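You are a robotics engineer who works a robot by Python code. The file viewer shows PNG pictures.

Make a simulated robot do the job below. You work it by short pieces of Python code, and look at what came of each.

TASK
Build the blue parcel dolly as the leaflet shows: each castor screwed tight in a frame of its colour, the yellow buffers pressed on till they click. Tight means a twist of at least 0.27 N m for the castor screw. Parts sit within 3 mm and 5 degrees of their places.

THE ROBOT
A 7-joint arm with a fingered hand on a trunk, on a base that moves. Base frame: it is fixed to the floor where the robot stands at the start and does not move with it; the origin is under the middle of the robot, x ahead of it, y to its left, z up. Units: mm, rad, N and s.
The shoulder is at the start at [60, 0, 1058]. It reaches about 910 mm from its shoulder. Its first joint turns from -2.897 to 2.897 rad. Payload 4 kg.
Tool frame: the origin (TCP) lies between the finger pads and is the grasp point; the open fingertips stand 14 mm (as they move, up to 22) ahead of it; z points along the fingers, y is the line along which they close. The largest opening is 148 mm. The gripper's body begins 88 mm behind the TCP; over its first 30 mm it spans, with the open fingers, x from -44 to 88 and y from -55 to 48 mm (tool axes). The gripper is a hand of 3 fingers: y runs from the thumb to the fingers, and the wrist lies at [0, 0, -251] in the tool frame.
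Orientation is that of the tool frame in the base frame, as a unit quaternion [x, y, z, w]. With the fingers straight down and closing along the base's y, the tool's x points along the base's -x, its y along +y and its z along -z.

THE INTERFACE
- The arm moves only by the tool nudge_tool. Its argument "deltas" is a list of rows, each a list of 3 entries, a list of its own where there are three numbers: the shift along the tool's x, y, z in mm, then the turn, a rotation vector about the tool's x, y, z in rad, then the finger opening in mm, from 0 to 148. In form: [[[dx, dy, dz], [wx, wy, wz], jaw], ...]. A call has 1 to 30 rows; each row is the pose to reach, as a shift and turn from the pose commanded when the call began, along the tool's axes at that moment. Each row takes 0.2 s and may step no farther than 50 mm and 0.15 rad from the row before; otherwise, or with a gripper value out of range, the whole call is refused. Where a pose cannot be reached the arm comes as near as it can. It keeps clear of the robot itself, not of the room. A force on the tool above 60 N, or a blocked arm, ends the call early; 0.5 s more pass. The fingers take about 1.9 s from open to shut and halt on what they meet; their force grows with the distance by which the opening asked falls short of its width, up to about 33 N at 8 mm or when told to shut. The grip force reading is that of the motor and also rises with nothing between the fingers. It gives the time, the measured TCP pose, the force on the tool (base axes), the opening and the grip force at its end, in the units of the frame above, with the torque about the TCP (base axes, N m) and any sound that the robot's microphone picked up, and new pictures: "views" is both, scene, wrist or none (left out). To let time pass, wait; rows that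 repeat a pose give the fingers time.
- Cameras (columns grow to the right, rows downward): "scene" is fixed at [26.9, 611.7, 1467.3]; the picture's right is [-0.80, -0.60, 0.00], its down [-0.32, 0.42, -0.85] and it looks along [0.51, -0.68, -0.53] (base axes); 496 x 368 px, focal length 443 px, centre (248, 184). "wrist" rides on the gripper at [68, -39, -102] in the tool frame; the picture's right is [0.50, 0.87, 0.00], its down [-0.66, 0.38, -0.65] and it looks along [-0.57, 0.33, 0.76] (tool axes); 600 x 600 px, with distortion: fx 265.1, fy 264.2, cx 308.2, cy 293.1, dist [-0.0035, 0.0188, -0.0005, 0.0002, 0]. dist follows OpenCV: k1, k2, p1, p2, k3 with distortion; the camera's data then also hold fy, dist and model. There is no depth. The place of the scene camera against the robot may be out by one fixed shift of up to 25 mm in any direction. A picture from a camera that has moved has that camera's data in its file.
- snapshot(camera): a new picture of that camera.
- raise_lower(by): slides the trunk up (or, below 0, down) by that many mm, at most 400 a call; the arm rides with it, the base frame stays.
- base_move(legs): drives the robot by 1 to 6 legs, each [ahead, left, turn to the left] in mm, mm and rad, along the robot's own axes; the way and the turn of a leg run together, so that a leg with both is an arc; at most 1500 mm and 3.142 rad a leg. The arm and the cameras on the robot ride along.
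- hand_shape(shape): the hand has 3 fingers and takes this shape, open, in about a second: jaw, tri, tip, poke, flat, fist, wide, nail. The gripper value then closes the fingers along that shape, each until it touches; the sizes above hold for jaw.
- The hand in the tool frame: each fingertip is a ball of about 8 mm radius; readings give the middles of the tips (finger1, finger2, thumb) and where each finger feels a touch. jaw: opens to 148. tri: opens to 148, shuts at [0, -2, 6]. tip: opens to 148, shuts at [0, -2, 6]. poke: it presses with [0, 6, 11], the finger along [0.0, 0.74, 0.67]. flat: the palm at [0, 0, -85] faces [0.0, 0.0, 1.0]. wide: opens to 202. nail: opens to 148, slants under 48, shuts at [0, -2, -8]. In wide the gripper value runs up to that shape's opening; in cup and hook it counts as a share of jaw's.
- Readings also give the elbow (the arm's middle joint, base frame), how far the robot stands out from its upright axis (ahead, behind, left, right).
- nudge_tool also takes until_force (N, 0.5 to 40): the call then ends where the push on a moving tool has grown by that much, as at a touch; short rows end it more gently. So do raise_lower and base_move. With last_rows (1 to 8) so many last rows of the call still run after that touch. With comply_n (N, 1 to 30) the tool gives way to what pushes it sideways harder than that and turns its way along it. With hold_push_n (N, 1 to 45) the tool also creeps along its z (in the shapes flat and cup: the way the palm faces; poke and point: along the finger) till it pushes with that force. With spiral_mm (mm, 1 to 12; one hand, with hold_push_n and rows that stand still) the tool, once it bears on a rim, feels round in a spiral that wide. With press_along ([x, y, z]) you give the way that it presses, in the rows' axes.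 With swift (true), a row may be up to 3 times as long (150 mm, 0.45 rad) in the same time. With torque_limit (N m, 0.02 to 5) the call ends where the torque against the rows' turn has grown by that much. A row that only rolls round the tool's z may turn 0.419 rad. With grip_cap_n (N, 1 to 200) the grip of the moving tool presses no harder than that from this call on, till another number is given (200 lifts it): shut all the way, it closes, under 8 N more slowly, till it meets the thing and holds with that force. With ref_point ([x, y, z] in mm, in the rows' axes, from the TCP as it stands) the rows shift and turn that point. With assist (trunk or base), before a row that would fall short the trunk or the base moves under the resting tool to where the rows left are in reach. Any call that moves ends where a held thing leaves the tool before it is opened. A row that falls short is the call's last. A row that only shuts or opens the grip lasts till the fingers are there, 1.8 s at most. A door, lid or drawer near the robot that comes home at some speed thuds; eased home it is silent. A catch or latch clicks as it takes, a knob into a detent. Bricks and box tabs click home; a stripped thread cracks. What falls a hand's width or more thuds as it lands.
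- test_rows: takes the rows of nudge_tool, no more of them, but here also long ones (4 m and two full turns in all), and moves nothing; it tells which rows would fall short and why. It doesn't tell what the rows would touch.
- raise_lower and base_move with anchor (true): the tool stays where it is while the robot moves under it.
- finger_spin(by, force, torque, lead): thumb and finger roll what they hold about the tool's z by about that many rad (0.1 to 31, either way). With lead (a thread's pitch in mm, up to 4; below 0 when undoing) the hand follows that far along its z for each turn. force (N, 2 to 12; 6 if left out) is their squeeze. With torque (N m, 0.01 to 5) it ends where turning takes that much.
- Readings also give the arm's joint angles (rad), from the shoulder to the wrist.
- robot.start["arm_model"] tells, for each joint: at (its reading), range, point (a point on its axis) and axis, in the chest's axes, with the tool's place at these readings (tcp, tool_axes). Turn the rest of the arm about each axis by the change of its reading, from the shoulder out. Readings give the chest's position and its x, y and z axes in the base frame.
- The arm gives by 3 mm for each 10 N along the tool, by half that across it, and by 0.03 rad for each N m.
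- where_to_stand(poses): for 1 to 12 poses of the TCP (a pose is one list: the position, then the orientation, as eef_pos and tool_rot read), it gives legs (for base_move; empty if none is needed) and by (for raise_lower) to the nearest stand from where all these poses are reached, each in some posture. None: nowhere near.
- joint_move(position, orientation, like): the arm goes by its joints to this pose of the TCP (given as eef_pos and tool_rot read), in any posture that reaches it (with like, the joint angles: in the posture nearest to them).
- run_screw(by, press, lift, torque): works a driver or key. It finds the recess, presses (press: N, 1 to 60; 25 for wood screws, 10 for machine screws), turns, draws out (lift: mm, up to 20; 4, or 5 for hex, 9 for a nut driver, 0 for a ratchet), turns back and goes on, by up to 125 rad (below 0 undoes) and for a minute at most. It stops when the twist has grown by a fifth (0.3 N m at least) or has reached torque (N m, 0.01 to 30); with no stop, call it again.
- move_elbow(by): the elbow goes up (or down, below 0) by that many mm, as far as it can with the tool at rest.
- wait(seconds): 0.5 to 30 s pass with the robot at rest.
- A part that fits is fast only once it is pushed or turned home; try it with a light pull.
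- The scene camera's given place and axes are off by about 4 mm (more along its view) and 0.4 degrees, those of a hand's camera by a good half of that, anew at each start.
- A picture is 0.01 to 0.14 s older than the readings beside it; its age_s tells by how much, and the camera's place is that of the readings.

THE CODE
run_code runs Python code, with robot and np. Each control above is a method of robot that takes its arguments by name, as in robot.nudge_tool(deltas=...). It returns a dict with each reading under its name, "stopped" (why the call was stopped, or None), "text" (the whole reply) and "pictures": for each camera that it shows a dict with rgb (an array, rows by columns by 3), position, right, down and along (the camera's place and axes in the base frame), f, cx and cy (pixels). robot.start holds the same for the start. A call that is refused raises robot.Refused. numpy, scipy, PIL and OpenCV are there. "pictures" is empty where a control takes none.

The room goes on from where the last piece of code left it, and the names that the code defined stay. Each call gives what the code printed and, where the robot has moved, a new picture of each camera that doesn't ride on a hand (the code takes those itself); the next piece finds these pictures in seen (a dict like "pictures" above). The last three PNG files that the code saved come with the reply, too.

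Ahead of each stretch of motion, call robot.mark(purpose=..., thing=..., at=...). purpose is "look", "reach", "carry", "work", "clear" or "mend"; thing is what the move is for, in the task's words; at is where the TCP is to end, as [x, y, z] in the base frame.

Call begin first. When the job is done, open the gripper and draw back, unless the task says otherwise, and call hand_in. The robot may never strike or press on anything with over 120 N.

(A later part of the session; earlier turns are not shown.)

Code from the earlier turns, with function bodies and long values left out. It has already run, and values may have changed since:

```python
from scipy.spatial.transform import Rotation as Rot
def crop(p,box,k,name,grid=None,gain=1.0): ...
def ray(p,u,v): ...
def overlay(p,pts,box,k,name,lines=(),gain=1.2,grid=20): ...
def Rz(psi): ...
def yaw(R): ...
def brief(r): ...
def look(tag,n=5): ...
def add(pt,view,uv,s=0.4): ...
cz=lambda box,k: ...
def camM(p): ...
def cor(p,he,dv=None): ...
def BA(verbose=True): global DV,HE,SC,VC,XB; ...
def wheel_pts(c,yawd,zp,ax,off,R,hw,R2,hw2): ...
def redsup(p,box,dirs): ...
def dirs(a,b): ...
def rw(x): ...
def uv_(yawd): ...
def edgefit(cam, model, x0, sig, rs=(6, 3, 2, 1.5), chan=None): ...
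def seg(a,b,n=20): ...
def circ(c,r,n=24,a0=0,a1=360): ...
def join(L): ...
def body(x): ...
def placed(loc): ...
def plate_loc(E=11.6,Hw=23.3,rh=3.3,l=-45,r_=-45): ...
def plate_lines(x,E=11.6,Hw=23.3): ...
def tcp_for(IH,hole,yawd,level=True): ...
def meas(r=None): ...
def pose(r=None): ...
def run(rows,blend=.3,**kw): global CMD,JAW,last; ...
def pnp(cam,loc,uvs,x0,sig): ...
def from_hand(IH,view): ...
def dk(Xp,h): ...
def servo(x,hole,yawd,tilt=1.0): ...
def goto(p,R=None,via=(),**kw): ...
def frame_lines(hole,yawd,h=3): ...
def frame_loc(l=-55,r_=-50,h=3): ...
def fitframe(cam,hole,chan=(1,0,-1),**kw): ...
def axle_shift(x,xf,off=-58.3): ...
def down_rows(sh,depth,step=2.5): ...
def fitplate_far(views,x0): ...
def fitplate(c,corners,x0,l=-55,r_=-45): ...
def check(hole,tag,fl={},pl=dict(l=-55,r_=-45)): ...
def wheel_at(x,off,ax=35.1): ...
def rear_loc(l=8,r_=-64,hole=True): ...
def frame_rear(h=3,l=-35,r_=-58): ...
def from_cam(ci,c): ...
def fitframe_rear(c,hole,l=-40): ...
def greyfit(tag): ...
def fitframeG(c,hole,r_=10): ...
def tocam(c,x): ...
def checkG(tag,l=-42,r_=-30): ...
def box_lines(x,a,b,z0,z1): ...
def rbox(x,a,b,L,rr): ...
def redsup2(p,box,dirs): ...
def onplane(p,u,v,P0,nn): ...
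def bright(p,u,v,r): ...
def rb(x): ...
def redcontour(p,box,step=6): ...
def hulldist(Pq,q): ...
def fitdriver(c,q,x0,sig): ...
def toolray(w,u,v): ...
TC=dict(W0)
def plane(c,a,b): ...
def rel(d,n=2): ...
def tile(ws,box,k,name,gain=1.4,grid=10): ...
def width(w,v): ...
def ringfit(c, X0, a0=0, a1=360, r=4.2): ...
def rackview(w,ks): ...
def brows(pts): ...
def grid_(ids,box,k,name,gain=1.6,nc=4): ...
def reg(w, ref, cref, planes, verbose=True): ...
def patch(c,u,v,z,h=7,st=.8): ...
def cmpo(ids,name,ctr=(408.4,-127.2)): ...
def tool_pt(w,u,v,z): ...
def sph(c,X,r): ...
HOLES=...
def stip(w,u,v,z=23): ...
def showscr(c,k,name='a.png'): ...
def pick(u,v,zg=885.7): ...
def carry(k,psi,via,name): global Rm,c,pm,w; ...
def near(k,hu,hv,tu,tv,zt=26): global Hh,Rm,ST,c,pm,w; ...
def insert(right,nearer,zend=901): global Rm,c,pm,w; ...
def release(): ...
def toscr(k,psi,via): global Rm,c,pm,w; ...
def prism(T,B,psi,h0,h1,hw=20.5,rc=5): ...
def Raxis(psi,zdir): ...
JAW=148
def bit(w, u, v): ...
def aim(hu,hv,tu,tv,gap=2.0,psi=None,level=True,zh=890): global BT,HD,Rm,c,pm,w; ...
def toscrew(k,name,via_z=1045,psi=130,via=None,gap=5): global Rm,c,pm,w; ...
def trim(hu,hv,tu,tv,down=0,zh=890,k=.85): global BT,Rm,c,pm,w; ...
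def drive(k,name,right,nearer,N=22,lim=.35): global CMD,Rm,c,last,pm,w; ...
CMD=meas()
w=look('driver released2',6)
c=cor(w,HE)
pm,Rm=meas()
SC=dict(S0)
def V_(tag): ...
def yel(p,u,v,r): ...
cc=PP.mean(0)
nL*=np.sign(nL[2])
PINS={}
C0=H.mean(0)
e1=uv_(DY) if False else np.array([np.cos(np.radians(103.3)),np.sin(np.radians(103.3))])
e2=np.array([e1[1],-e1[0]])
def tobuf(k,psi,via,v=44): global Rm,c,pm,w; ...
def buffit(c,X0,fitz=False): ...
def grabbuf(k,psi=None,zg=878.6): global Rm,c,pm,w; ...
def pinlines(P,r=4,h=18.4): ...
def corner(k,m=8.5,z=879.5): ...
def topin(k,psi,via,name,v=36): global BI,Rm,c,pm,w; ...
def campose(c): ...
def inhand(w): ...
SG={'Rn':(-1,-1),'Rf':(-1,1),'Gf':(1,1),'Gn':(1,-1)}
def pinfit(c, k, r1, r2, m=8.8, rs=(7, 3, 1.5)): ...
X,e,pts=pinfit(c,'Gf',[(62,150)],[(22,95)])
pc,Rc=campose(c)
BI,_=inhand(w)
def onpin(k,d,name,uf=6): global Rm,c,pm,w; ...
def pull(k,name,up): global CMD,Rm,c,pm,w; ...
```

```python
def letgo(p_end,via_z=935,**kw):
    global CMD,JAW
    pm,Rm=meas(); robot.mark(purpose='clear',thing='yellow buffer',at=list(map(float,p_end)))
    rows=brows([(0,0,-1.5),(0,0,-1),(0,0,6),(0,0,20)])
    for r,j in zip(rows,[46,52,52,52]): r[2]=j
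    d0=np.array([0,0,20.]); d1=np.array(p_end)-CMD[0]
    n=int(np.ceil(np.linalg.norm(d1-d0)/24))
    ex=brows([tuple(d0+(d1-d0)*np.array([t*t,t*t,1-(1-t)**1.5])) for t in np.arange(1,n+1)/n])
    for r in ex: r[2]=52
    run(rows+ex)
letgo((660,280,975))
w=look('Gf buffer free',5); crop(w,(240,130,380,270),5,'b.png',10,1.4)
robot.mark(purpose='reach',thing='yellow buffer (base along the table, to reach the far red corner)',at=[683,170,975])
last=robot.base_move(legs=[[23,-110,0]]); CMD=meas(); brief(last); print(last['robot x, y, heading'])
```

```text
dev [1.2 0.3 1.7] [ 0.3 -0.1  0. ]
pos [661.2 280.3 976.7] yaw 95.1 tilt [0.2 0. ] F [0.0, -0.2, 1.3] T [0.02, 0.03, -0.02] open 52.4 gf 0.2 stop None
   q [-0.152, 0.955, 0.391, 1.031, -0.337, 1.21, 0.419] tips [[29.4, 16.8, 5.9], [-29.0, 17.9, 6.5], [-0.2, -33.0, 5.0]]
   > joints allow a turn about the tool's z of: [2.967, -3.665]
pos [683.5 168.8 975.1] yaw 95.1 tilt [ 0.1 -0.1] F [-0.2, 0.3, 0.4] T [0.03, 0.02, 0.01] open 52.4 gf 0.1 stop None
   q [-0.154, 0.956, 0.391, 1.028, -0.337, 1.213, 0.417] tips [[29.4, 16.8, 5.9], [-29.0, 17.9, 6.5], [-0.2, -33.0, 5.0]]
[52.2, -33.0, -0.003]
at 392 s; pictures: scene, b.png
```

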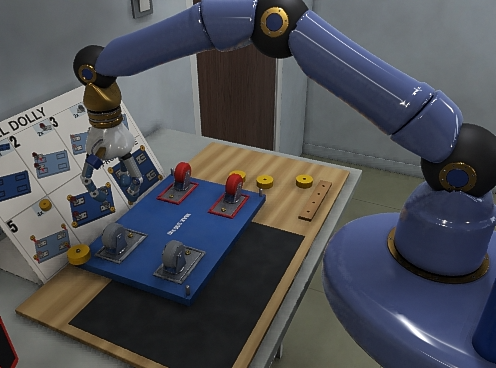

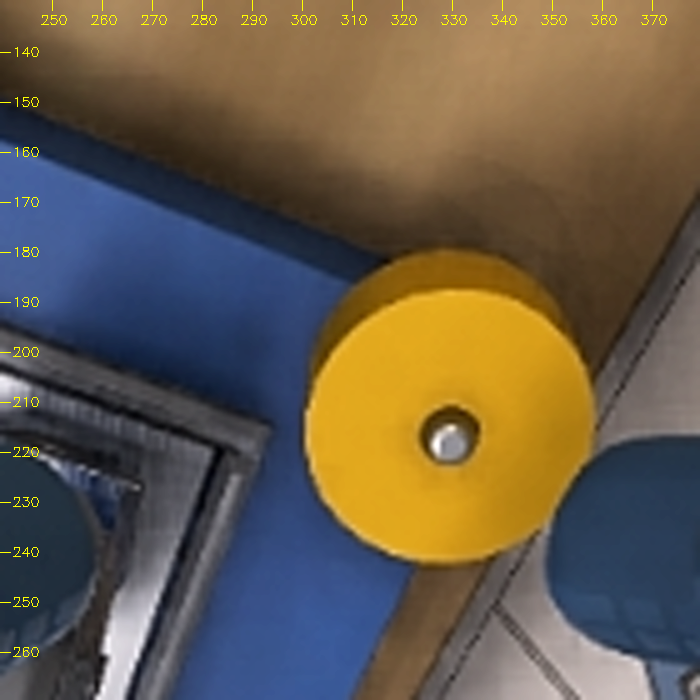

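```python
tobuf('buf3',130,[(634,-135,980)])
```

```text
12 every row is in reach
fingertips at the last pose, as now bent (base frame): [[623.0, -117.0, 902.0], [661.0, -161.0, 901.0], [603.0, -172.0, 902.0]]
dev [-1.2 -0.8 -2. ] [ 0.3  0.1 -0.1]
pos [ 627.9 -150.8  906. ] yaw 129.9 tilt [-0.1  0.3] F [0.4, 0.6, -0.7] T [0.0, -0.02, 0.02] open 58.5 gf 0.1 stop None
   q [0.536, 0.853, 0.466, 1.518, -0.447, 0.88, -0.62] tips [[32.5, 16.9, 6.1], [-31.8, 19.1, 5.2], [-0.1, -37.0, 5.8]]
   > joints allow a turn about the tool's z of: [4.538, -2.793]
at 395 s; pictures: scene, a.png, w.png
```

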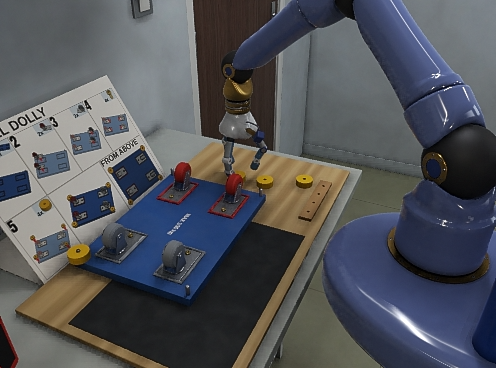

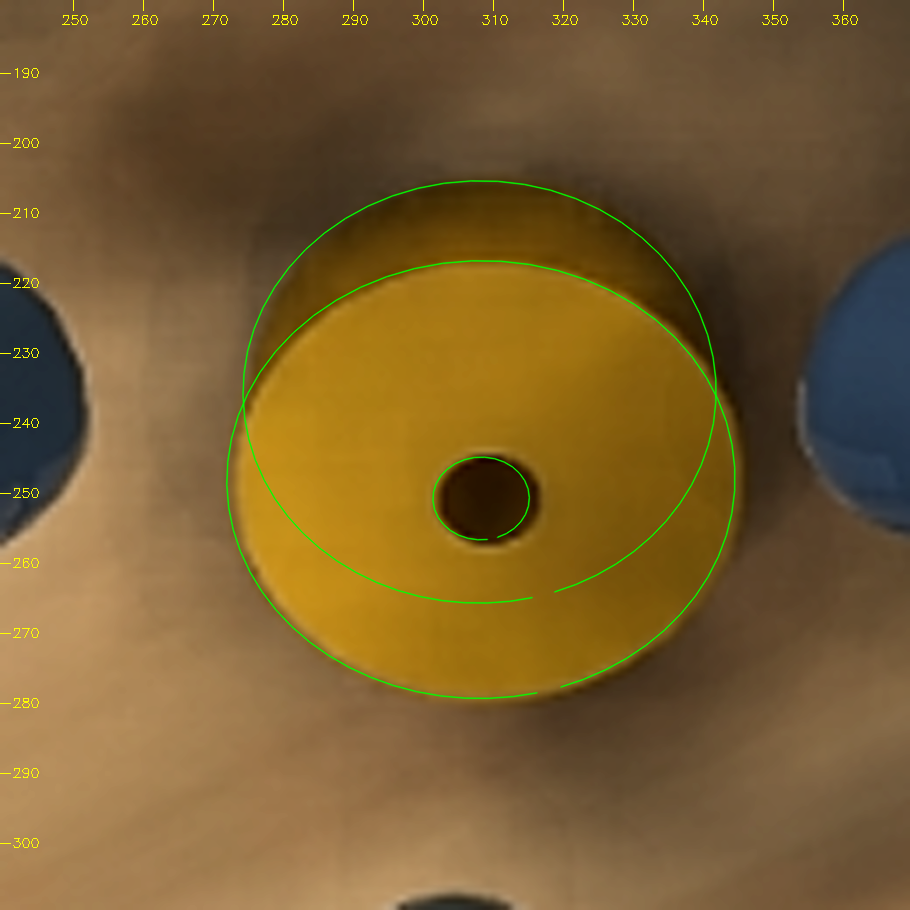

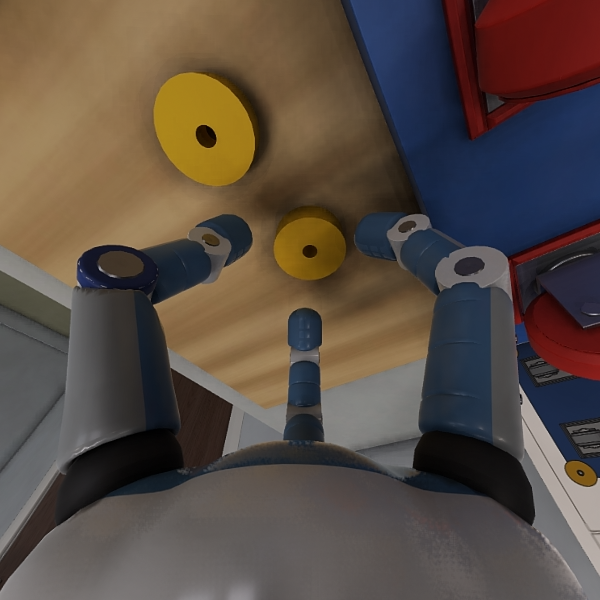

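```python
grabbuf('buf3')
def wheel(k,off,zc=917,r=25,hw=10):
    sg=1 if k[0]=='G' else -1; Cc=np.r_[HOLES[k][:2]+sg*off*e1,zc]; t=np.linspace(0,2*np.pi,40)[:,None]
    return [Cc+np.r_[e2,0]*s_+r*(np.cos(t)*np.r_[e1,0]+np.sin(t)*np.array([0,0,1])) for s_ in (-hw,hw)]
overlay(SC,[],(150,150,270,230),10,'b.png',lines=wheel('Rf',45)+wheel('Rn',45),gain=1.3,grid=10)
v=V_('Rf eased'); overlay(cor(v,HE),[],(0,0,360,260),3,'w.png',lines=wheel('Rf',45)+wheel('Rn',45),gain=1.5,grid=20)
```

```text
buffer [ 630.3 -149.3  875.3] (0.25, 84, 84) (array([ 629.8, -149.1,  876.3]), (0.12, 84, 84))
dev [ 0.8 -1.5 -0.8] [ 0.1 -0.1 -0. ]
pos [ 631.  -150.5  881.7] yaw 129.9 tilt [ 0.2 -0.1] F [0.0, -0.2, 0.3] T [-0.01, -0.02, -0.02] open 55.9 gf 0.0 stop None
   q [0.513, 0.895, 0.442, 1.515, -0.468, 0.834, -0.6] tips [[30.9, 18.4, 5.4], [-30.3, 18.0, 5.4], [0.5, -36.5, 5.7]]
   > joints allow a turn about the tool's z of: [4.538, -2.793]
dev [-0.6  0.3  0.8] [ 0.1 -0.1 -0. ]
pos [ 629.8 -149.1  880. ] yaw 129.9 tilt [ 0.2 -0.1] F [0.9, -0.3, -1.0] T [-0.02, -0.01, 0.02] open 55.9 gf 0.0 stop None
   q [0.511, 0.901, 0.438, 1.518, -0.469, 0.826, -0.597] tips [[30.9, 18.4, 5.4], [-30.3, 18.0, 5.4], [0.5, -36.5, 5.7]]
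   > joints allow a turn about the tool's z of: [4.538, -2.793]
(array([ 629.5, -149.6,  875.9]), (0.12, 84, 84))
dev [-0.4  0.1  0.6] [ 0.1 -0.1 -0. ]
pos [ 629.9 -149.2  880. ] yaw 129.9 tilt [ 0.2 -0.1] F [-0.6, 0.5, 0.9] T [-0.01, -0.03, 0.01] open 37.4 gf 24.5 stop None
   q [0.511, 0.901, 0.438, 1.518, -0.469, 0.826, -0.597] tips [[21.0, 12.0, 5.1], [-22.3, 12.4, 4.4], [-0.7, -25.2, 4.9]]
   > mean force: [0.02, 0.12, -0.02]
   > touch: [[17.3, 10.0, 5.7], [-17.6, 9.2, 5.2], [-0.3, -20.1, 5.1]]
   > joints allow a turn about the tool's z of: [4.538, -2.793]
at 399 s; pictures: scene, a.png, b.png, w.png
```

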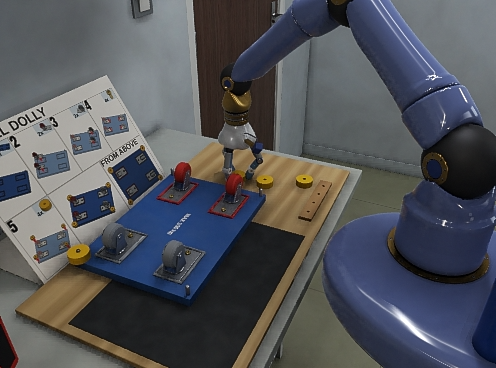

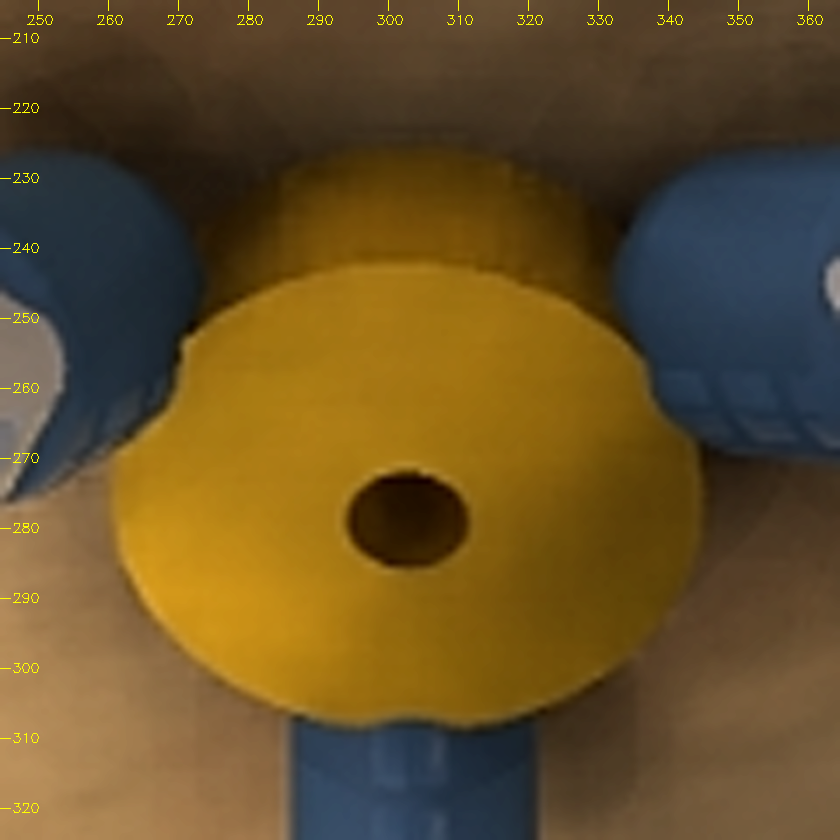

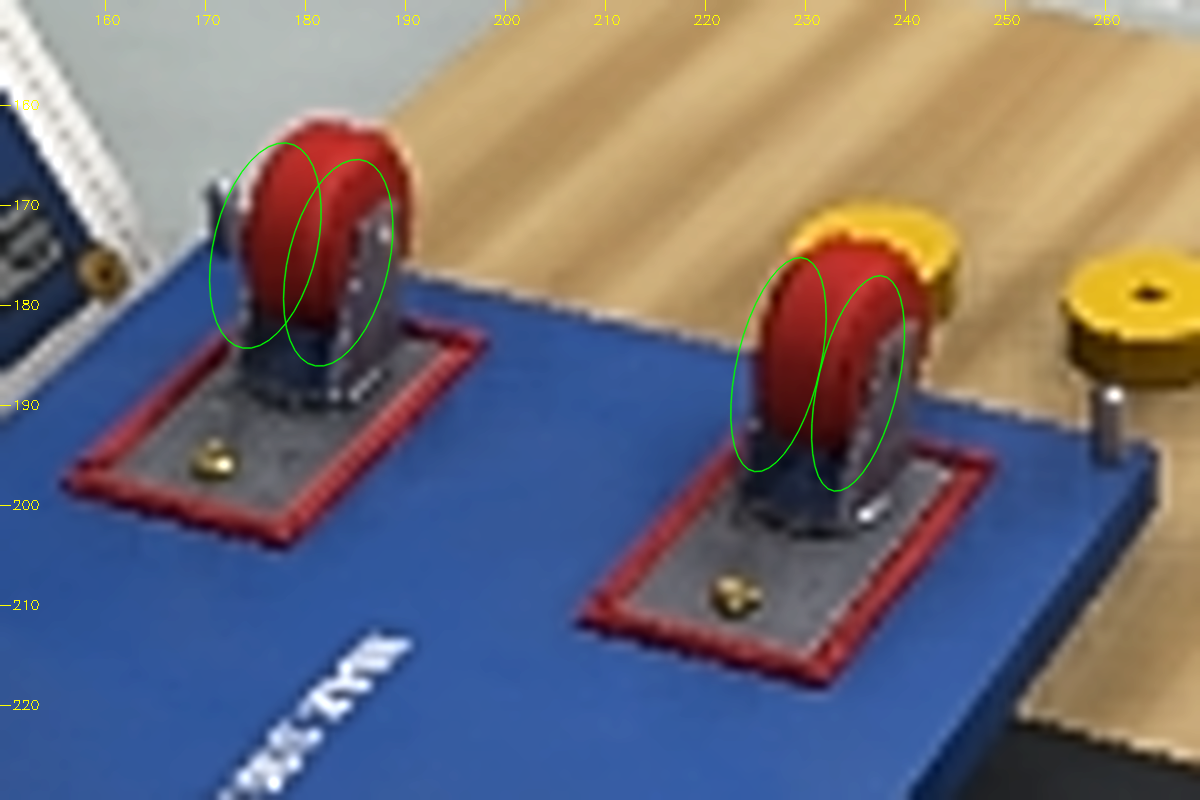

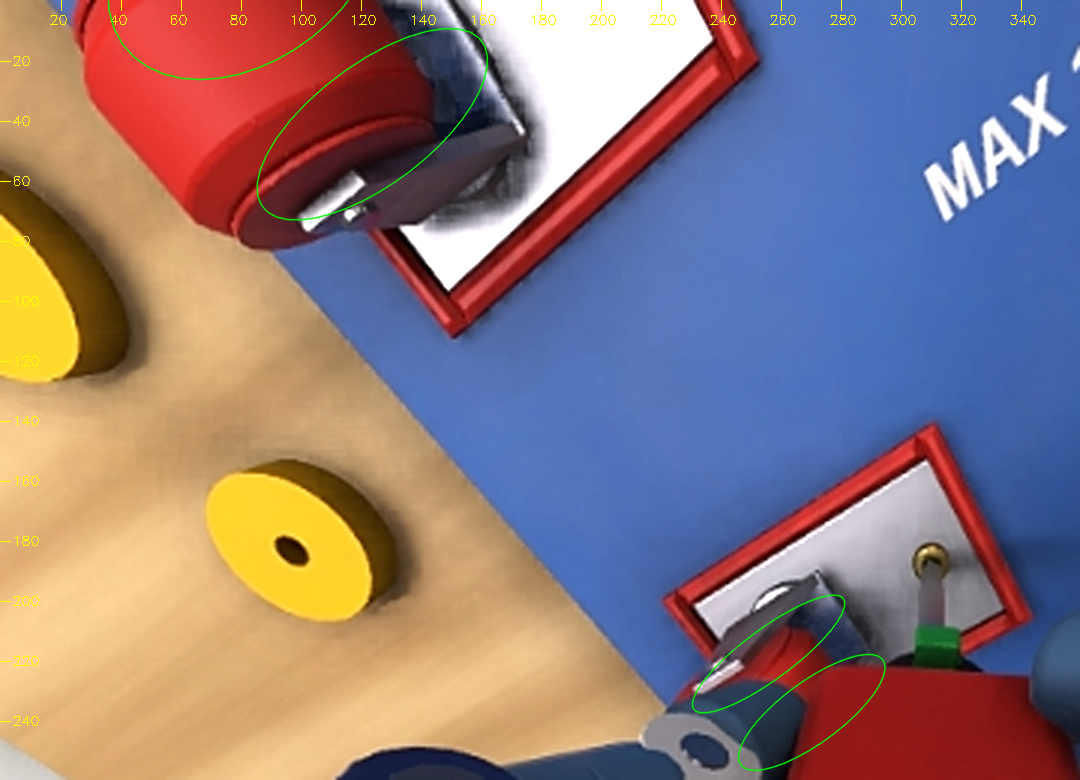

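```python
def onL(u,v):
    o,d=ray(SC,u,v); return o+d*((cc-o)@nL)/(d@nL)
E1,E2=onL(164.5,175),onL(107,75); print(E1,E2,(E1[:2]-C0)@e1,(E2[:2]-C0)@e1)
up=(E2-E1)/np.linalg.norm(E2-E1); side=np.cross(up,nL); side*=np.sign(side[1])
def handpts(psi,op):
    r=op/2+7; P_=[]
    ch=[(r,6,10),(r+15,-12,13),(58+(r-25)*.6,-42,15),(50,-88,16)]
    for th in (30,150,270):
        u=np.array([np.cos(np.radians(th)),np.sin(np.radians(th)),0])
        for a,b in zip(ch[:-1],ch[1:]):
            for t in np.linspace(0,1,6):
                q=np.array(a)*(1-t)+np.array(b)*t; P_.append(np.r_[Rz(psi)@(u*q[0]+[0,0,q[1]]),q[2]])
    P_.append(np.r_[Rz(psi)@np.array([72,-41,-108]),25]); P_.append([0,0,120,55]); return np.array(P_)
def clr(k,psi,op,tcp):
    Hh=handpts(psi,op); X=Hh[:,:3]+tcp; sg=1 if k[0]=='G' else -1
    Cc=np.r_[HOLES[k][:2]+sg*56*e1,917]; D=X-Cc; ax=np.abs(D[:,:2]@e2)-14; rr=np.hypot(D[:,:2]@e1,D[:,2])-24.5
    dw=np.hypot(np.clip(ax,0,None),np.clip(rr,0,None))-Hh[:,3]
    dl=np.hypot((X-cc)@nL,np.clip(-(X-E1)@side,0,None))-Hh[:,3]
    return round(dw.min(),1),round(dl.min(),1)
for psi in range(105,145,5): print(psi,[clr('Rf',psi,op,PINS['Rf']+[0,0,z]) for op in (36,50) for z in (-1,15)])
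print('Gf',[clr('Gf',95,op,PINS['Gf']+[0,0,z]) for op in (36,52) for z in (-1,15)])
for k,ps in (('Rn',range(110,170,10)),('Gn',range(150,220,10))):
    print(k,[(psi,clr(k,psi,54,PINS[k])[0]) for psi in ps])
```

```text
[786.  -44.5 867.5] [ 912.8  -13.1 1116. ] -177.12121598382686 -175.78584502097596
105 [(np.float64(-1.3), np.float64(17.2)), (np.float64(-0.1), np.float64(24.6)), (np.float64(-1.1), np.float64(14.4)), (np.float64(0.1), np.float64(21.9))]
110 [(np.float64(2.7), np.float64(17.3)), (np.float64(3.2), np.float64(24.1)), (np.float64(3.4), np.float64(17.2)), (np.float64(3.9), np.float64(23.4))]
115 [(np.float64(6.4), np.float64(15.3)), (np.float64(6.4), np.float64(22.2)), (np.float64(7.7), np.float64(14.9)), (np.float64(7.4), np.float64(20.9))]
120 [(np.float64(10.1), np.float64(13.4)), (np.float64(9.6), np.float64(20.3)), (np.float64(11.9), np.float64(12.3)), (np.float64(10.9), np.float64(18.3))]
125 [(np.float64(13.4), np.float64(11.4)), (np.float64(12.8), np.float64(17.9)), (np.float64(15.9), np.float64(9.7)), (np.float64(14.1), np.float64(15.9))]
130 [(np.float64(16.7), np.float64(8.8)), (np.float64(15.7), np.float64(14.9)), (np.float64(19.5), np.float64(7.1)), (np.float64(17.3), np.float64(13.0))]
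135 [(np.float64(19.9), np.float64(5.7)), (np.float64(18.7), np.float64(12.0)), (np.float64(22.7), np.float64(4.3)), (np.float64(20.4), np.float64(9.5))]
140 [(np.float64(17.8), np.float64(2.8)), (np.float64(19.2), np.float64(9.4)), (np.float64(17.6), np.float64(0.7)), (np.float64(18.9), np.float64(5.9))]
Gf [(np.float64(2.9), np.float64(22.2)), (np.float64(3.4), np.float64(29.6)), (np.float64(3.9), np.float64(18.0)), (np.float64(4.2), np.float64(25.4))]
Rn [(110, np.float64(0.8)), (120, np.float64(11.1)), (130, np.float64(21.6)), (140, np.float64(16.9)), (150, np.float64(8.6)), (160, np.float64(-0.3))]
Gn [(150, np.float64(-13.9)), (160, np.float64(-5.5)), (170, np.float64(3.7)), (180, np.float64(12.6)), (190, np.float64(20.4)), (200, np.float64(17.9)), (210, np.float64(7.4))]
at 399 s; pictures: none, as the robot has not moved
```

```python
via=[(pm[0],pm[1],938),(742,-88,940)]
path=np.array([pm,*via,np.r_[PINS['Rf'][:2],940]]); 
print(min(min(clr(k,psi,37,a+(b-a)*t)) for a,b in zip(path[:-1],path[1:]) for t in np.linspace(0,1,12) for k in ('Rf','Rn') for psi in (122,126)))
topin('Rf',122,via,'far red corner pin',v=30)
```

```text
15.7
in hand [-1.2 -0.2  2.8] (0.13, 77, 78)
11 every row is in reach
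fingertips at the last pose, as now bent (base frame): [[754.0, -19.0, 916.0], [777.0, -55.0, 916.0], [733.0, -56.0, 916.0]]
dev [ 0.1  0.5 -0.7] [-0.   0.4  0.2]
pos [754.9 -42.6 920.8] yaw 122.2 tilt [-0.4 -0. ] F [-0.3, -0.6, 0.5] T [0.01, -0.02, 0.02] open 37.5 gf 24.8 stop None
   q [0.161, 1.204, 0.44, 0.709, -0.424, 1.297, -0.431] tips [[20.4, 13.4, 5.1], [-22.3, 12.4, 4.4], [-0.7, -25.2, 4.9]]
   > touch: [[17.0, 9.8, 4.7], [-17.4, 10.7, 5.3], [-0.3, -19.6, 5.0]]
   > joints allow a turn about the tool's z of: [3.665, -2.618]
in hand [-1.7  0.5  3.4] (0.14, 78, 80)
at 401 s; pictures: scene, a.png
```

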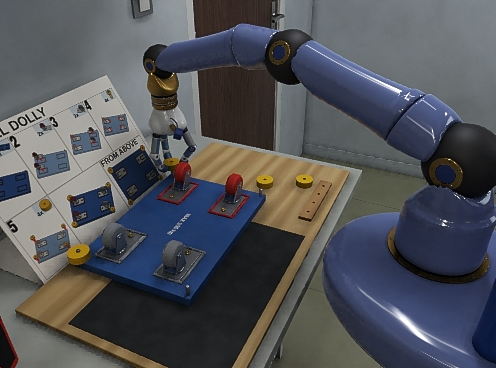

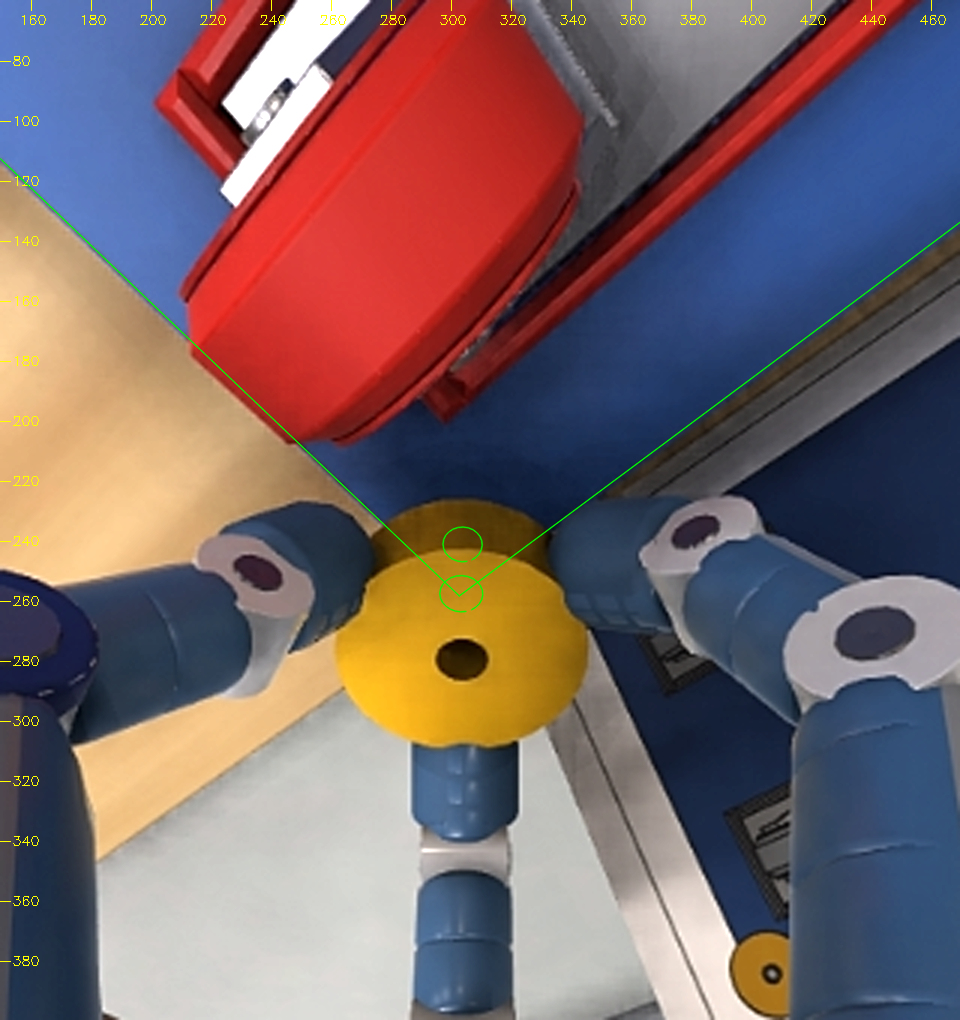

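```python
X,e,pts=pinfit(c,'Rf',[(42,115)],[(26,44),(78,112)],rs=(5,2.5,1.5)); print(X,e)
pc,Rc=campose(c); BI,_=inhand(w); d=X-(pc+Rc@(BI+[0,0,15.3])); print(pc,'shift needed',d)
# tilt of the buffer in the hand, from its top rim and the near part of its lower rim
def bufpose(w):
    c=cor(w,HE); p,R=campose(c); B0,_=inhand(w)
    def m(x):
        Rr=R@Rot.from_rotvec([x[3],x[4],0]).as_matrix(); X=p+R@x[:3]; P_=[];T_=[]
        for r,z,ths in ((4.3,0,range(0,360,15)),(21,0,[t for t in range(0,360,4) if min(abs((t-f+180)%360-180) for f in (30,150,270))>22]),(21,15.3,range(295,366,3))):
            for t in np.radians(list(ths)): P_.append(X+Rr@[r*np.cos(t),r*np.sin(t),z]); T_.append(Rr@[-np.sin(t),np.cos(t),0])
        return np.array(P_),np.array(T_)
    x,e=edgefit(c,m,np.r_[B0,0,0],[3,3,3,.1,.1],rs=(3,1.5)); return x[:3].round(1),np.degrees(x[3:]).round(1),e
print(bufpose(w),bufpose(V_('held buf3')),bufpose(V_('buffer over Gf')))
overlay(c,pts[::3],(150,100,460,320),3,'a.png',lines=pinlines(X),gain=1.6,grid=20)
```

```text
[756.1 -44.5 897.9] (0.12, 84, 84)
[754.3 -42.7 921.1] shift needed [ 0.6 -0.5 -4.5]
(array([-0.8,  0. ,  2.2]), array([0.4, 1.1]), (0.14, 102, 102)) (array([-1.2, -0.2,  2.8]), array([-0. ,  0.1]), (0.13, 102, 102)) (array([-0.4, -0.5,  1.7]), array([0.5, 1. ]), (0.16, 101, 102))
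at 401 s; pictures: a.png
```

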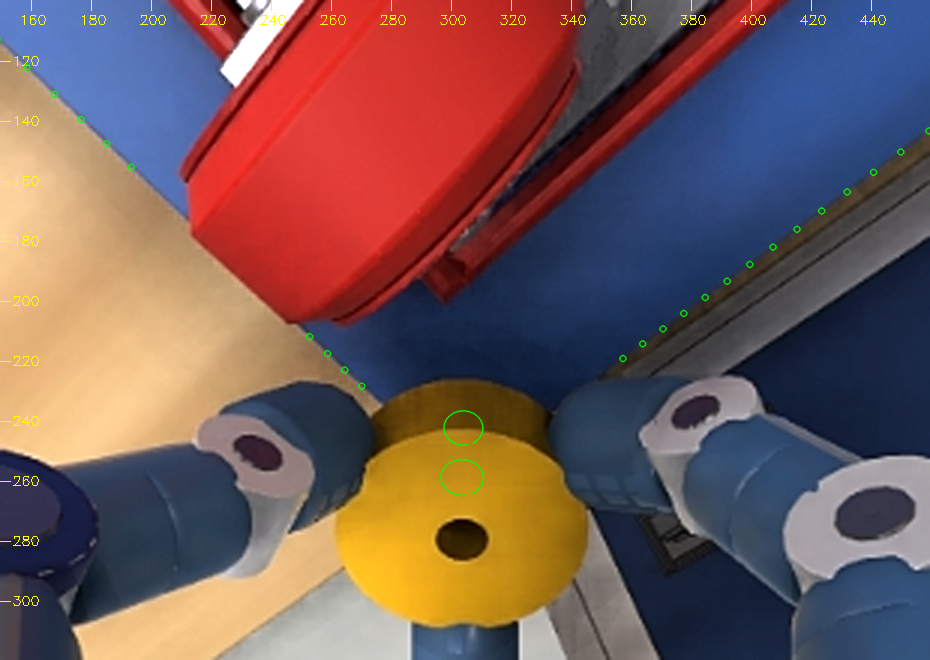

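```python
def pinfit(c,k,r1,r2,m=8.8,rs=(7,3,1.5),chan=(-1,0,1)):
    a,b=SG[k]
    def mod(x):
        Cc=x[:2]+m*(a*e1+b*e2); P_=[];T_=[]
        for rr,e in ((r1,-a*e1),(r2,-b*e2)):
            for lo,hi in rr:
                for t in np.arange(lo,hi,1.5): P_.append(np.r_[Cc+e*t,879.5]); T_.append(np.r_[e,0])
        return np.array(P_),np.array(T_)
    x,e=edgefit(c,mod,PINS[k][:2],[6,6],rs=rs,chan=chan); return np.r_[x,897.9],e,mod(x)[0]
X,e,pts=pinfit(c,'Rf',[(42,115)],[(26,44),(78,112)],rs=(5,2.5,1.5)); print(X,e)
B0=np.array([-1.1,0.1,2.6]); d=X-(pc+Rc@(B0+[0,0,15.3])); print('shift needed',d)
overlay(c,pts[::3],(235,150,440,250),6,'a.png',lines=pinlines(X),gain=2,grid=20)
```

```text
[756.1 -44.4 897.9] (0.06, 84, 84)
shift needed [ 1.3 -0.7 -5.3]
at 401 s; pictures: a.png
```

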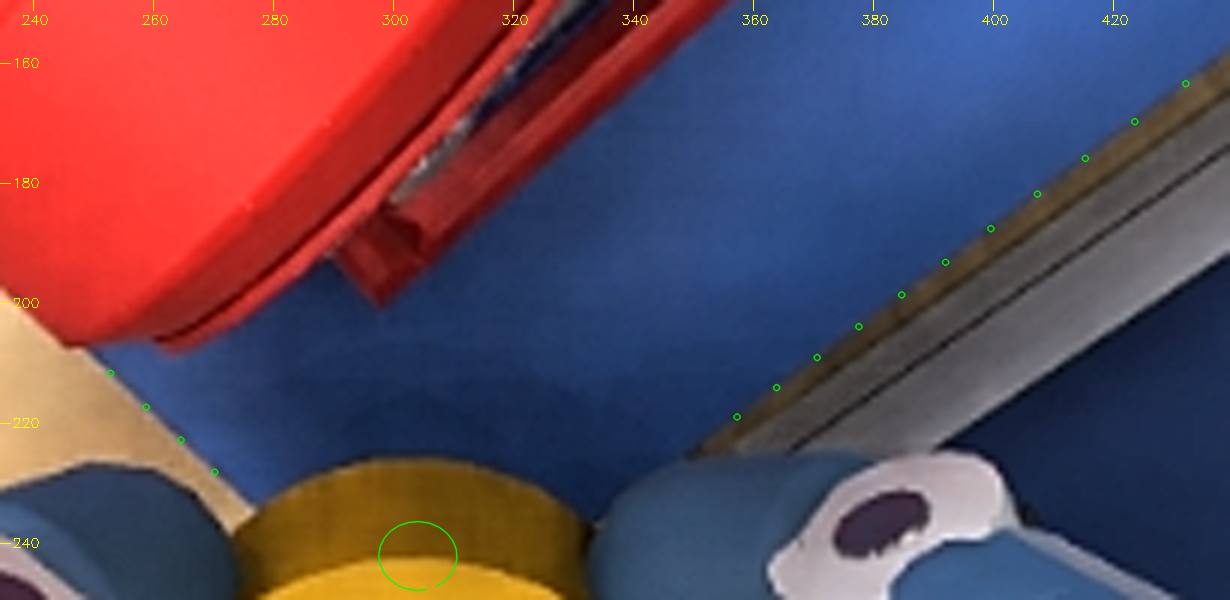

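```python
onpin('Rf',(1.2,-.3),'far red corner pin',uf=8)
```

```text
dev [-0.2 -0.3  1.2] [0.1 0.2 0.1]
pos [755.8 -43.5 896.5] yaw 122.2 tilt [-0.4  0.1] F [-2.0, -0.8, 4.4] T [0.0, -0.04, 0.02] open 37.5 gf 24.7 stop None
   q [0.157, 1.243, 0.431, 0.707, -0.428, 1.257, -0.431] tips [[20.4, 13.4, 5.1], [-22.3, 12.4, 4.4], [0.8, -23.8, 5.1]]
   > touch: [[17.0, 10.9, 4.9], [-17.5, 10.8, 5.2], [-0.3, -20.2, 4.9]]
   > joints allow a turn about the tool's z of: [3.665, -2.618]
   > heard: snap
(array([-1.4,  0.5,  2.6]), (0.21, 71, 80)) [754.6 -42.8 898.2]
at 404 s; pictures: scene, a.png
```

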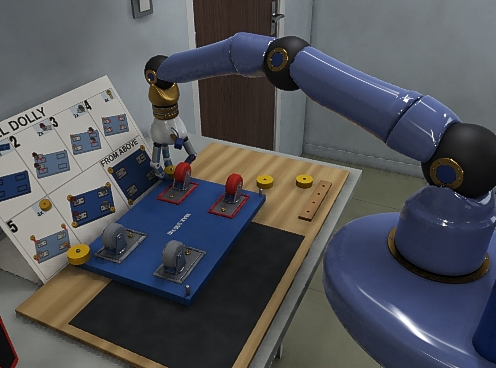

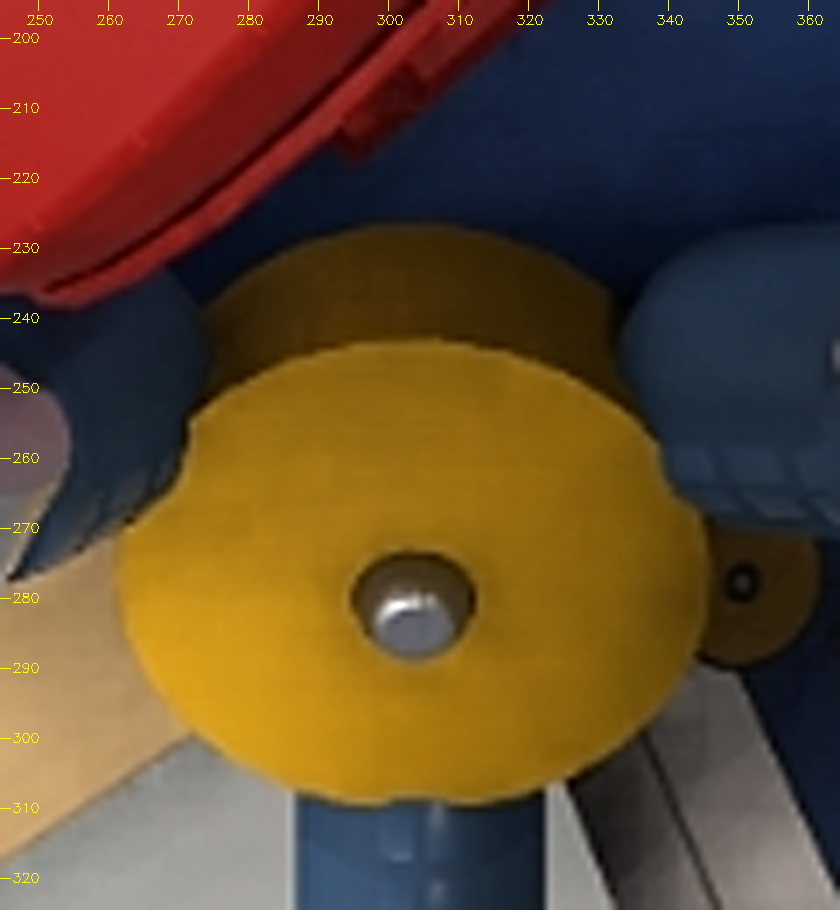

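```python
pull('Rf','far red corner pin',3.9)
import shutil; shutil.copy('a.png','b.png')
if last['wrist_force'][2]<-1.8:
    pm,Rm=meas(); robot.mark(purpose='clear',thing='yellow buffer',at=[pm[0],pm[1],920])
    rows=brows([(0,0,-1.5),(0,0,-1),(0,0,6),(0,0,21)])
    for r,j in zip(rows,[46,50,50,50]): r[2]=j
    run(rows)
    tobuf('buf2',133,[(750,-60,950),(700,-130,952)],v=40)
```

```text
dev [-0.2 -0.2 -2.5] [0.1 0.3 0.1]
pos [755.8 -43.5 897. ] yaw 122.2 tilt [-0.5  0.1] F [-1.3, 0.9, -4.6] T [-0.02, -0.04, -0.03] open 37.5 gf 25.3 stop None
   q [0.157, 1.239, 0.431, 0.71, -0.426, 1.258, -0.431] tips [[20.4, 13.4, 5.1], [-22.3, 12.4, 4.4], [0.8, -23.8, 5.1]]
   > touch: [[16.7, 11.1, 4.8], [-18.2, 11.7, 4.2], [0.0, -19.7, 5.7]]
   > joints allow a turn about the tool's z of: [3.665, -2.618]
(array([-1.4,  0.6,  3.2]), (0.15, 71, 80)) [755.8 -43.3 898.3]
dev [-0.2 -1.6  1.7] [0.  0.1 0.1]
pos [755.7 -45.  921.5] yaw 122.2 tilt [-0.4  0.1] F [-0.3, 0.2, -0.4] T [-0.02, 0.0, -0.04] open 50.1 gf 0.0 stop None
   q [0.157, 1.21, 0.433, 0.698, -0.419, 1.299, -0.436] tips [[28.2, 16.7, 6.3], [-29.5, 17.1, 6.3], [-0.5, -32.6, 6.3]]
   > joints allow a turn about the tool's z of: [3.665, -2.618]
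10 every row is in reach
fingertips at the last pose, as now bent (base frame): [[552.0, -139.0, 901.0], [591.0, -181.0, 901.0], [534.0, -194.0, 901.0]]
dev [-0.6  2.2  0.3] [-0.   0.  -0.3]
pos [ 558.3 -170.5  908.3] yaw 132.7 tilt [0. 0.] F [-0.9, -0.2, -0.5] T [0.0, 0.01, -0.01] open 58.0 gf 0.2 stop None
   q [0.661, 0.709, 0.478, 1.801, -0.457, 0.744, -0.686] tips [[31.8, 17.7, 6.4], [-31.7, 17.5, 5.9], [0.5, -36.8, 6.1]]
   > joints allow a turn about the tool's z of: [4.887, -2.793]
at 409 s; pictures: scene, b.png, a.png, w.png
```

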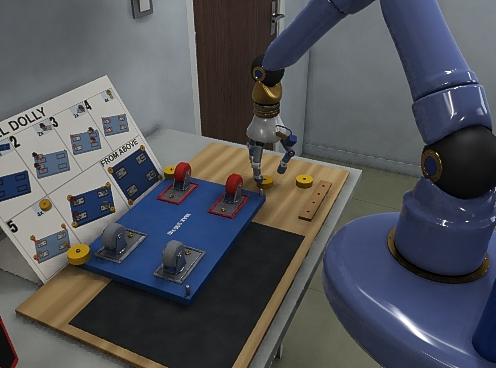

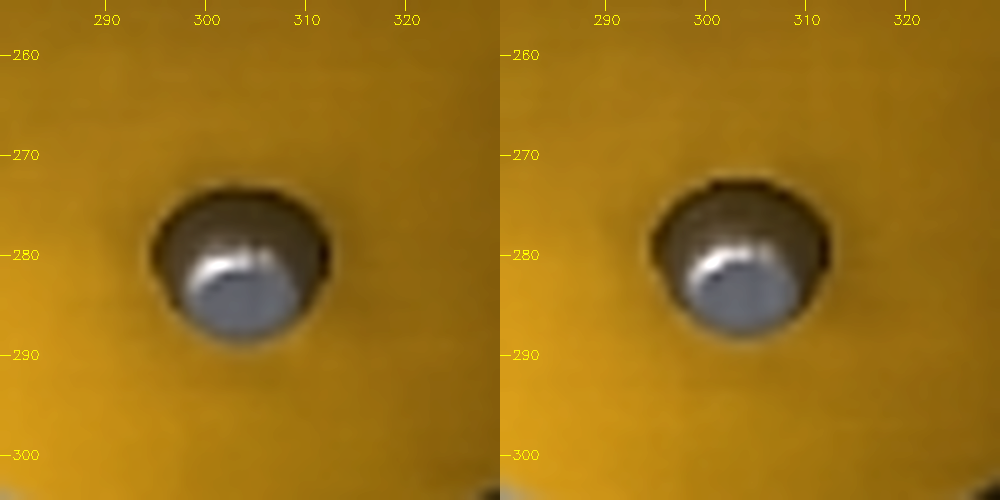

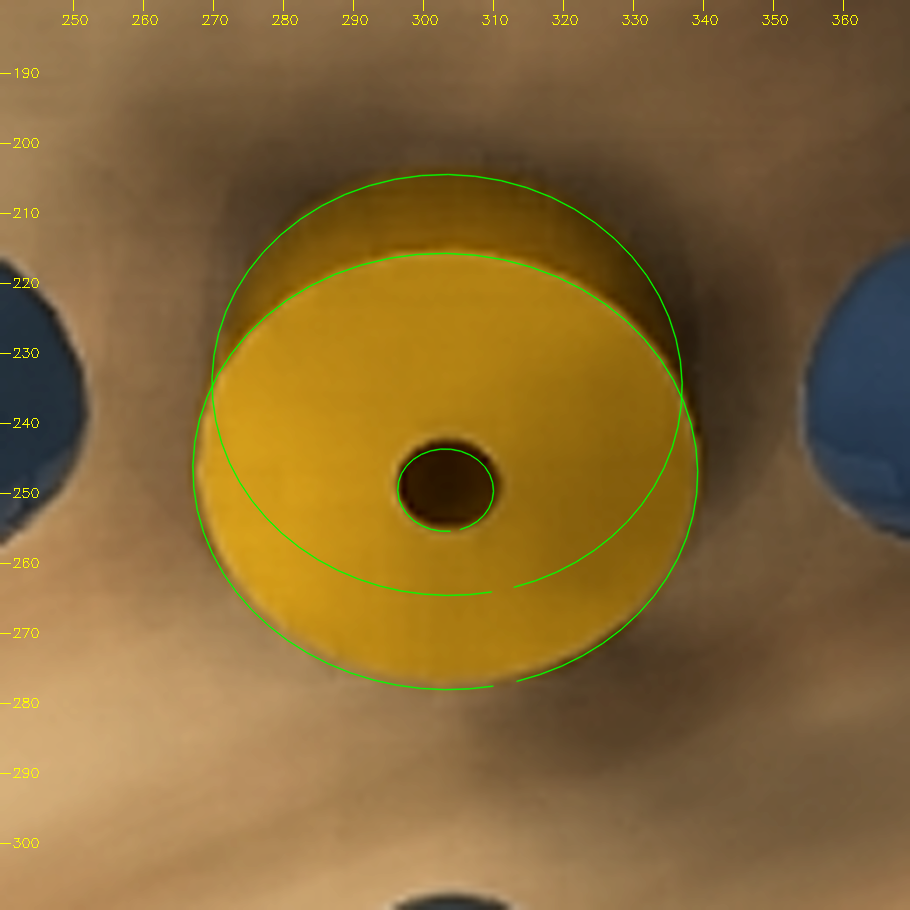

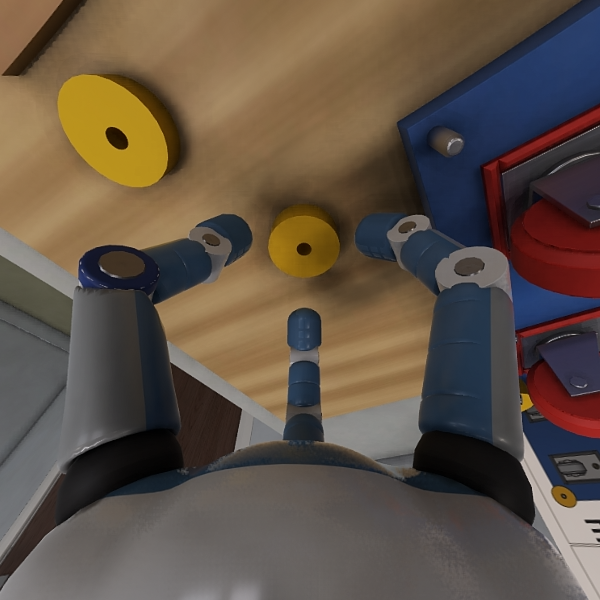

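```python
X,e,pts=pinfit(c,'Rn',[(4,60)],[(4,28)],rs=(5,2.5,1.5)); print('by edges',X,e)
def pinside(c,X0):
    def mod(x):
        P_=[];T_=[]; dv=np.r_[x,890]-c['position']; n=np.cross(dv,[0,0,1]); n/=np.linalg.norm(n)
        for s_ in (-4,4):
            for z in np.arange(885,895,.7): P_.append(np.r_[x,z]+s_*n); T_.append([0,0,1.])
        return np.array(P_),np.array(T_)
    return edgefit(c,mod,X0[:2],[3,3],rs=(4,2))
print('pin sides',pinside(c,X))
overlay(c,pts[::4],(385,80,485,190),8,'b.png',lines=pinlines(X)+[circ(X,2.9,24,0,360)[0]],gain=2,grid=20)
cRn=c
grabbuf('buf2')
via=[(pm[0],pm[1],936)]
path=np.array([pm,*via,np.r_[PINS['Rn'][:2],936]])
print(min(min(clr('Rn',133,37,a+(b-a)*t)) for a,b in zip(path[:-1],path[1:]) for t in np.linspace(0,1,12)))
assert 33<last['opening']<41
topin('Rn',133,via,'near red corner pin',v=26)
```

```text
by edges [519.8 -99.9 897.9] (0.11, 37, 54)
pin sides (array([ 520.8, -100.3]), (0.06, 30, 30))
buffer [ 559.3 -172.1  875.3] (0.13, 84, 84) (array([ 559.6, -172.2,  874.8]), (0.13, 84, 84))
dev [-0.8  1.4 -0.5] [-0.   0.  -0.1]
pos [ 558.  -172.4  880.4] yaw 132.8 tilt [0. 0.] F [-0.2, -0.3, 0.1] T [0.0, 0.02, 0.01] open 56.3 gf 0.1 stop None
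   q [0.642, 0.766, 0.443, 1.799, -0.487, 0.688, -0.67] tips [[30.8, 17.7, 6.7], [-30.1, 18.0, 6.0], [0.6, -35.6, 6.3]]
   > joints allow a turn about the tool's z of: [4.887, -2.793]
dev [ 0.6 -0.4 -1.7] [-0.   0.  -0.2]
pos [ 559.2 -173.8  877.2] yaw 132.7 tilt [0. 0.] F [-0.1, -0.6, 0.8] T [-0.03, 0.0, -0.02] open 56.3 gf 0.1 stop None
   q [0.639, 0.771, 0.44, 1.798, -0.49, 0.684, -0.668] tips [[30.8, 17.7, 6.7], [-30.1, 18.0, 6.0], [0.6, -35.6, 6.3]]
   > joints allow a turn about the tool's z of: [4.887, -2.793]
(array([ 560. , -173. ,  875.3]), (0.12, 84, 84))
dev [ 0.5 -0.3 -1.3] [-0.   0.  -0.1]
pos [ 559.2 -173.8  877.1] yaw 132.7 tilt [0. 0.] F [0.0, 0.3, -0.9] T [0.01, 0.05, 0.01] open 36.8 gf 24.9 stop None
   q [0.639, 0.771, 0.44, 1.799, -0.49, 0.684, -0.668] tips [[21.8, 13.0, 5.4], [-23.1, 13.8, 5.5], [0.2, -23.1, 4.8]]
   > mean force: [-0.01, 0.07, 0.03]
   > touch: [[18.9, 11.1, 4.8], [-18.7, 12.0, 5.4], [-0.7, -18.2, 5.1]]
   > joints allow a turn about the tool's z of: [4.887, -2.793]
20.1
in hand [-1.2  1.9  1.9] (0.13, 80, 80)
8 every row is in reach
fingertips at the last pose, as now bent (base frame): [[512.0, -75.0, 915.0], [544.0, -107.0, 916.0], [501.0, -115.0, 916.0]]
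dev [-1.4  1.4  1.1] [-0.1 -0.2  0.2]
pos [517.  -98.7 921.7] yaw 133.2 tilt [ 0.2 -0.1] F [-0.8, 0.1, -0.3] T [-0.01, 0.01, 0.02] open 36.8 gf 17.6 stop None
   q [0.59, 0.564, 0.518, 2.028, -0.452, 0.658, -0.529] tips [[21.8, 13.0, 5.4], [-23.3, 12.1, 5.6], [0.2, -23.1, 4.8]]
   > touch: [[17.9, 10.3, 5.6], [-18.8, 10.6, 5.4], [-1.4, -17.8, 4.9]]
   > joints allow a turn about the tool's z of: [4.887, -2.967]
in hand [-1.1  1.6  1.7] (0.12, 78, 78)
at 414 s; pictures: scene, b.png, a.png
```

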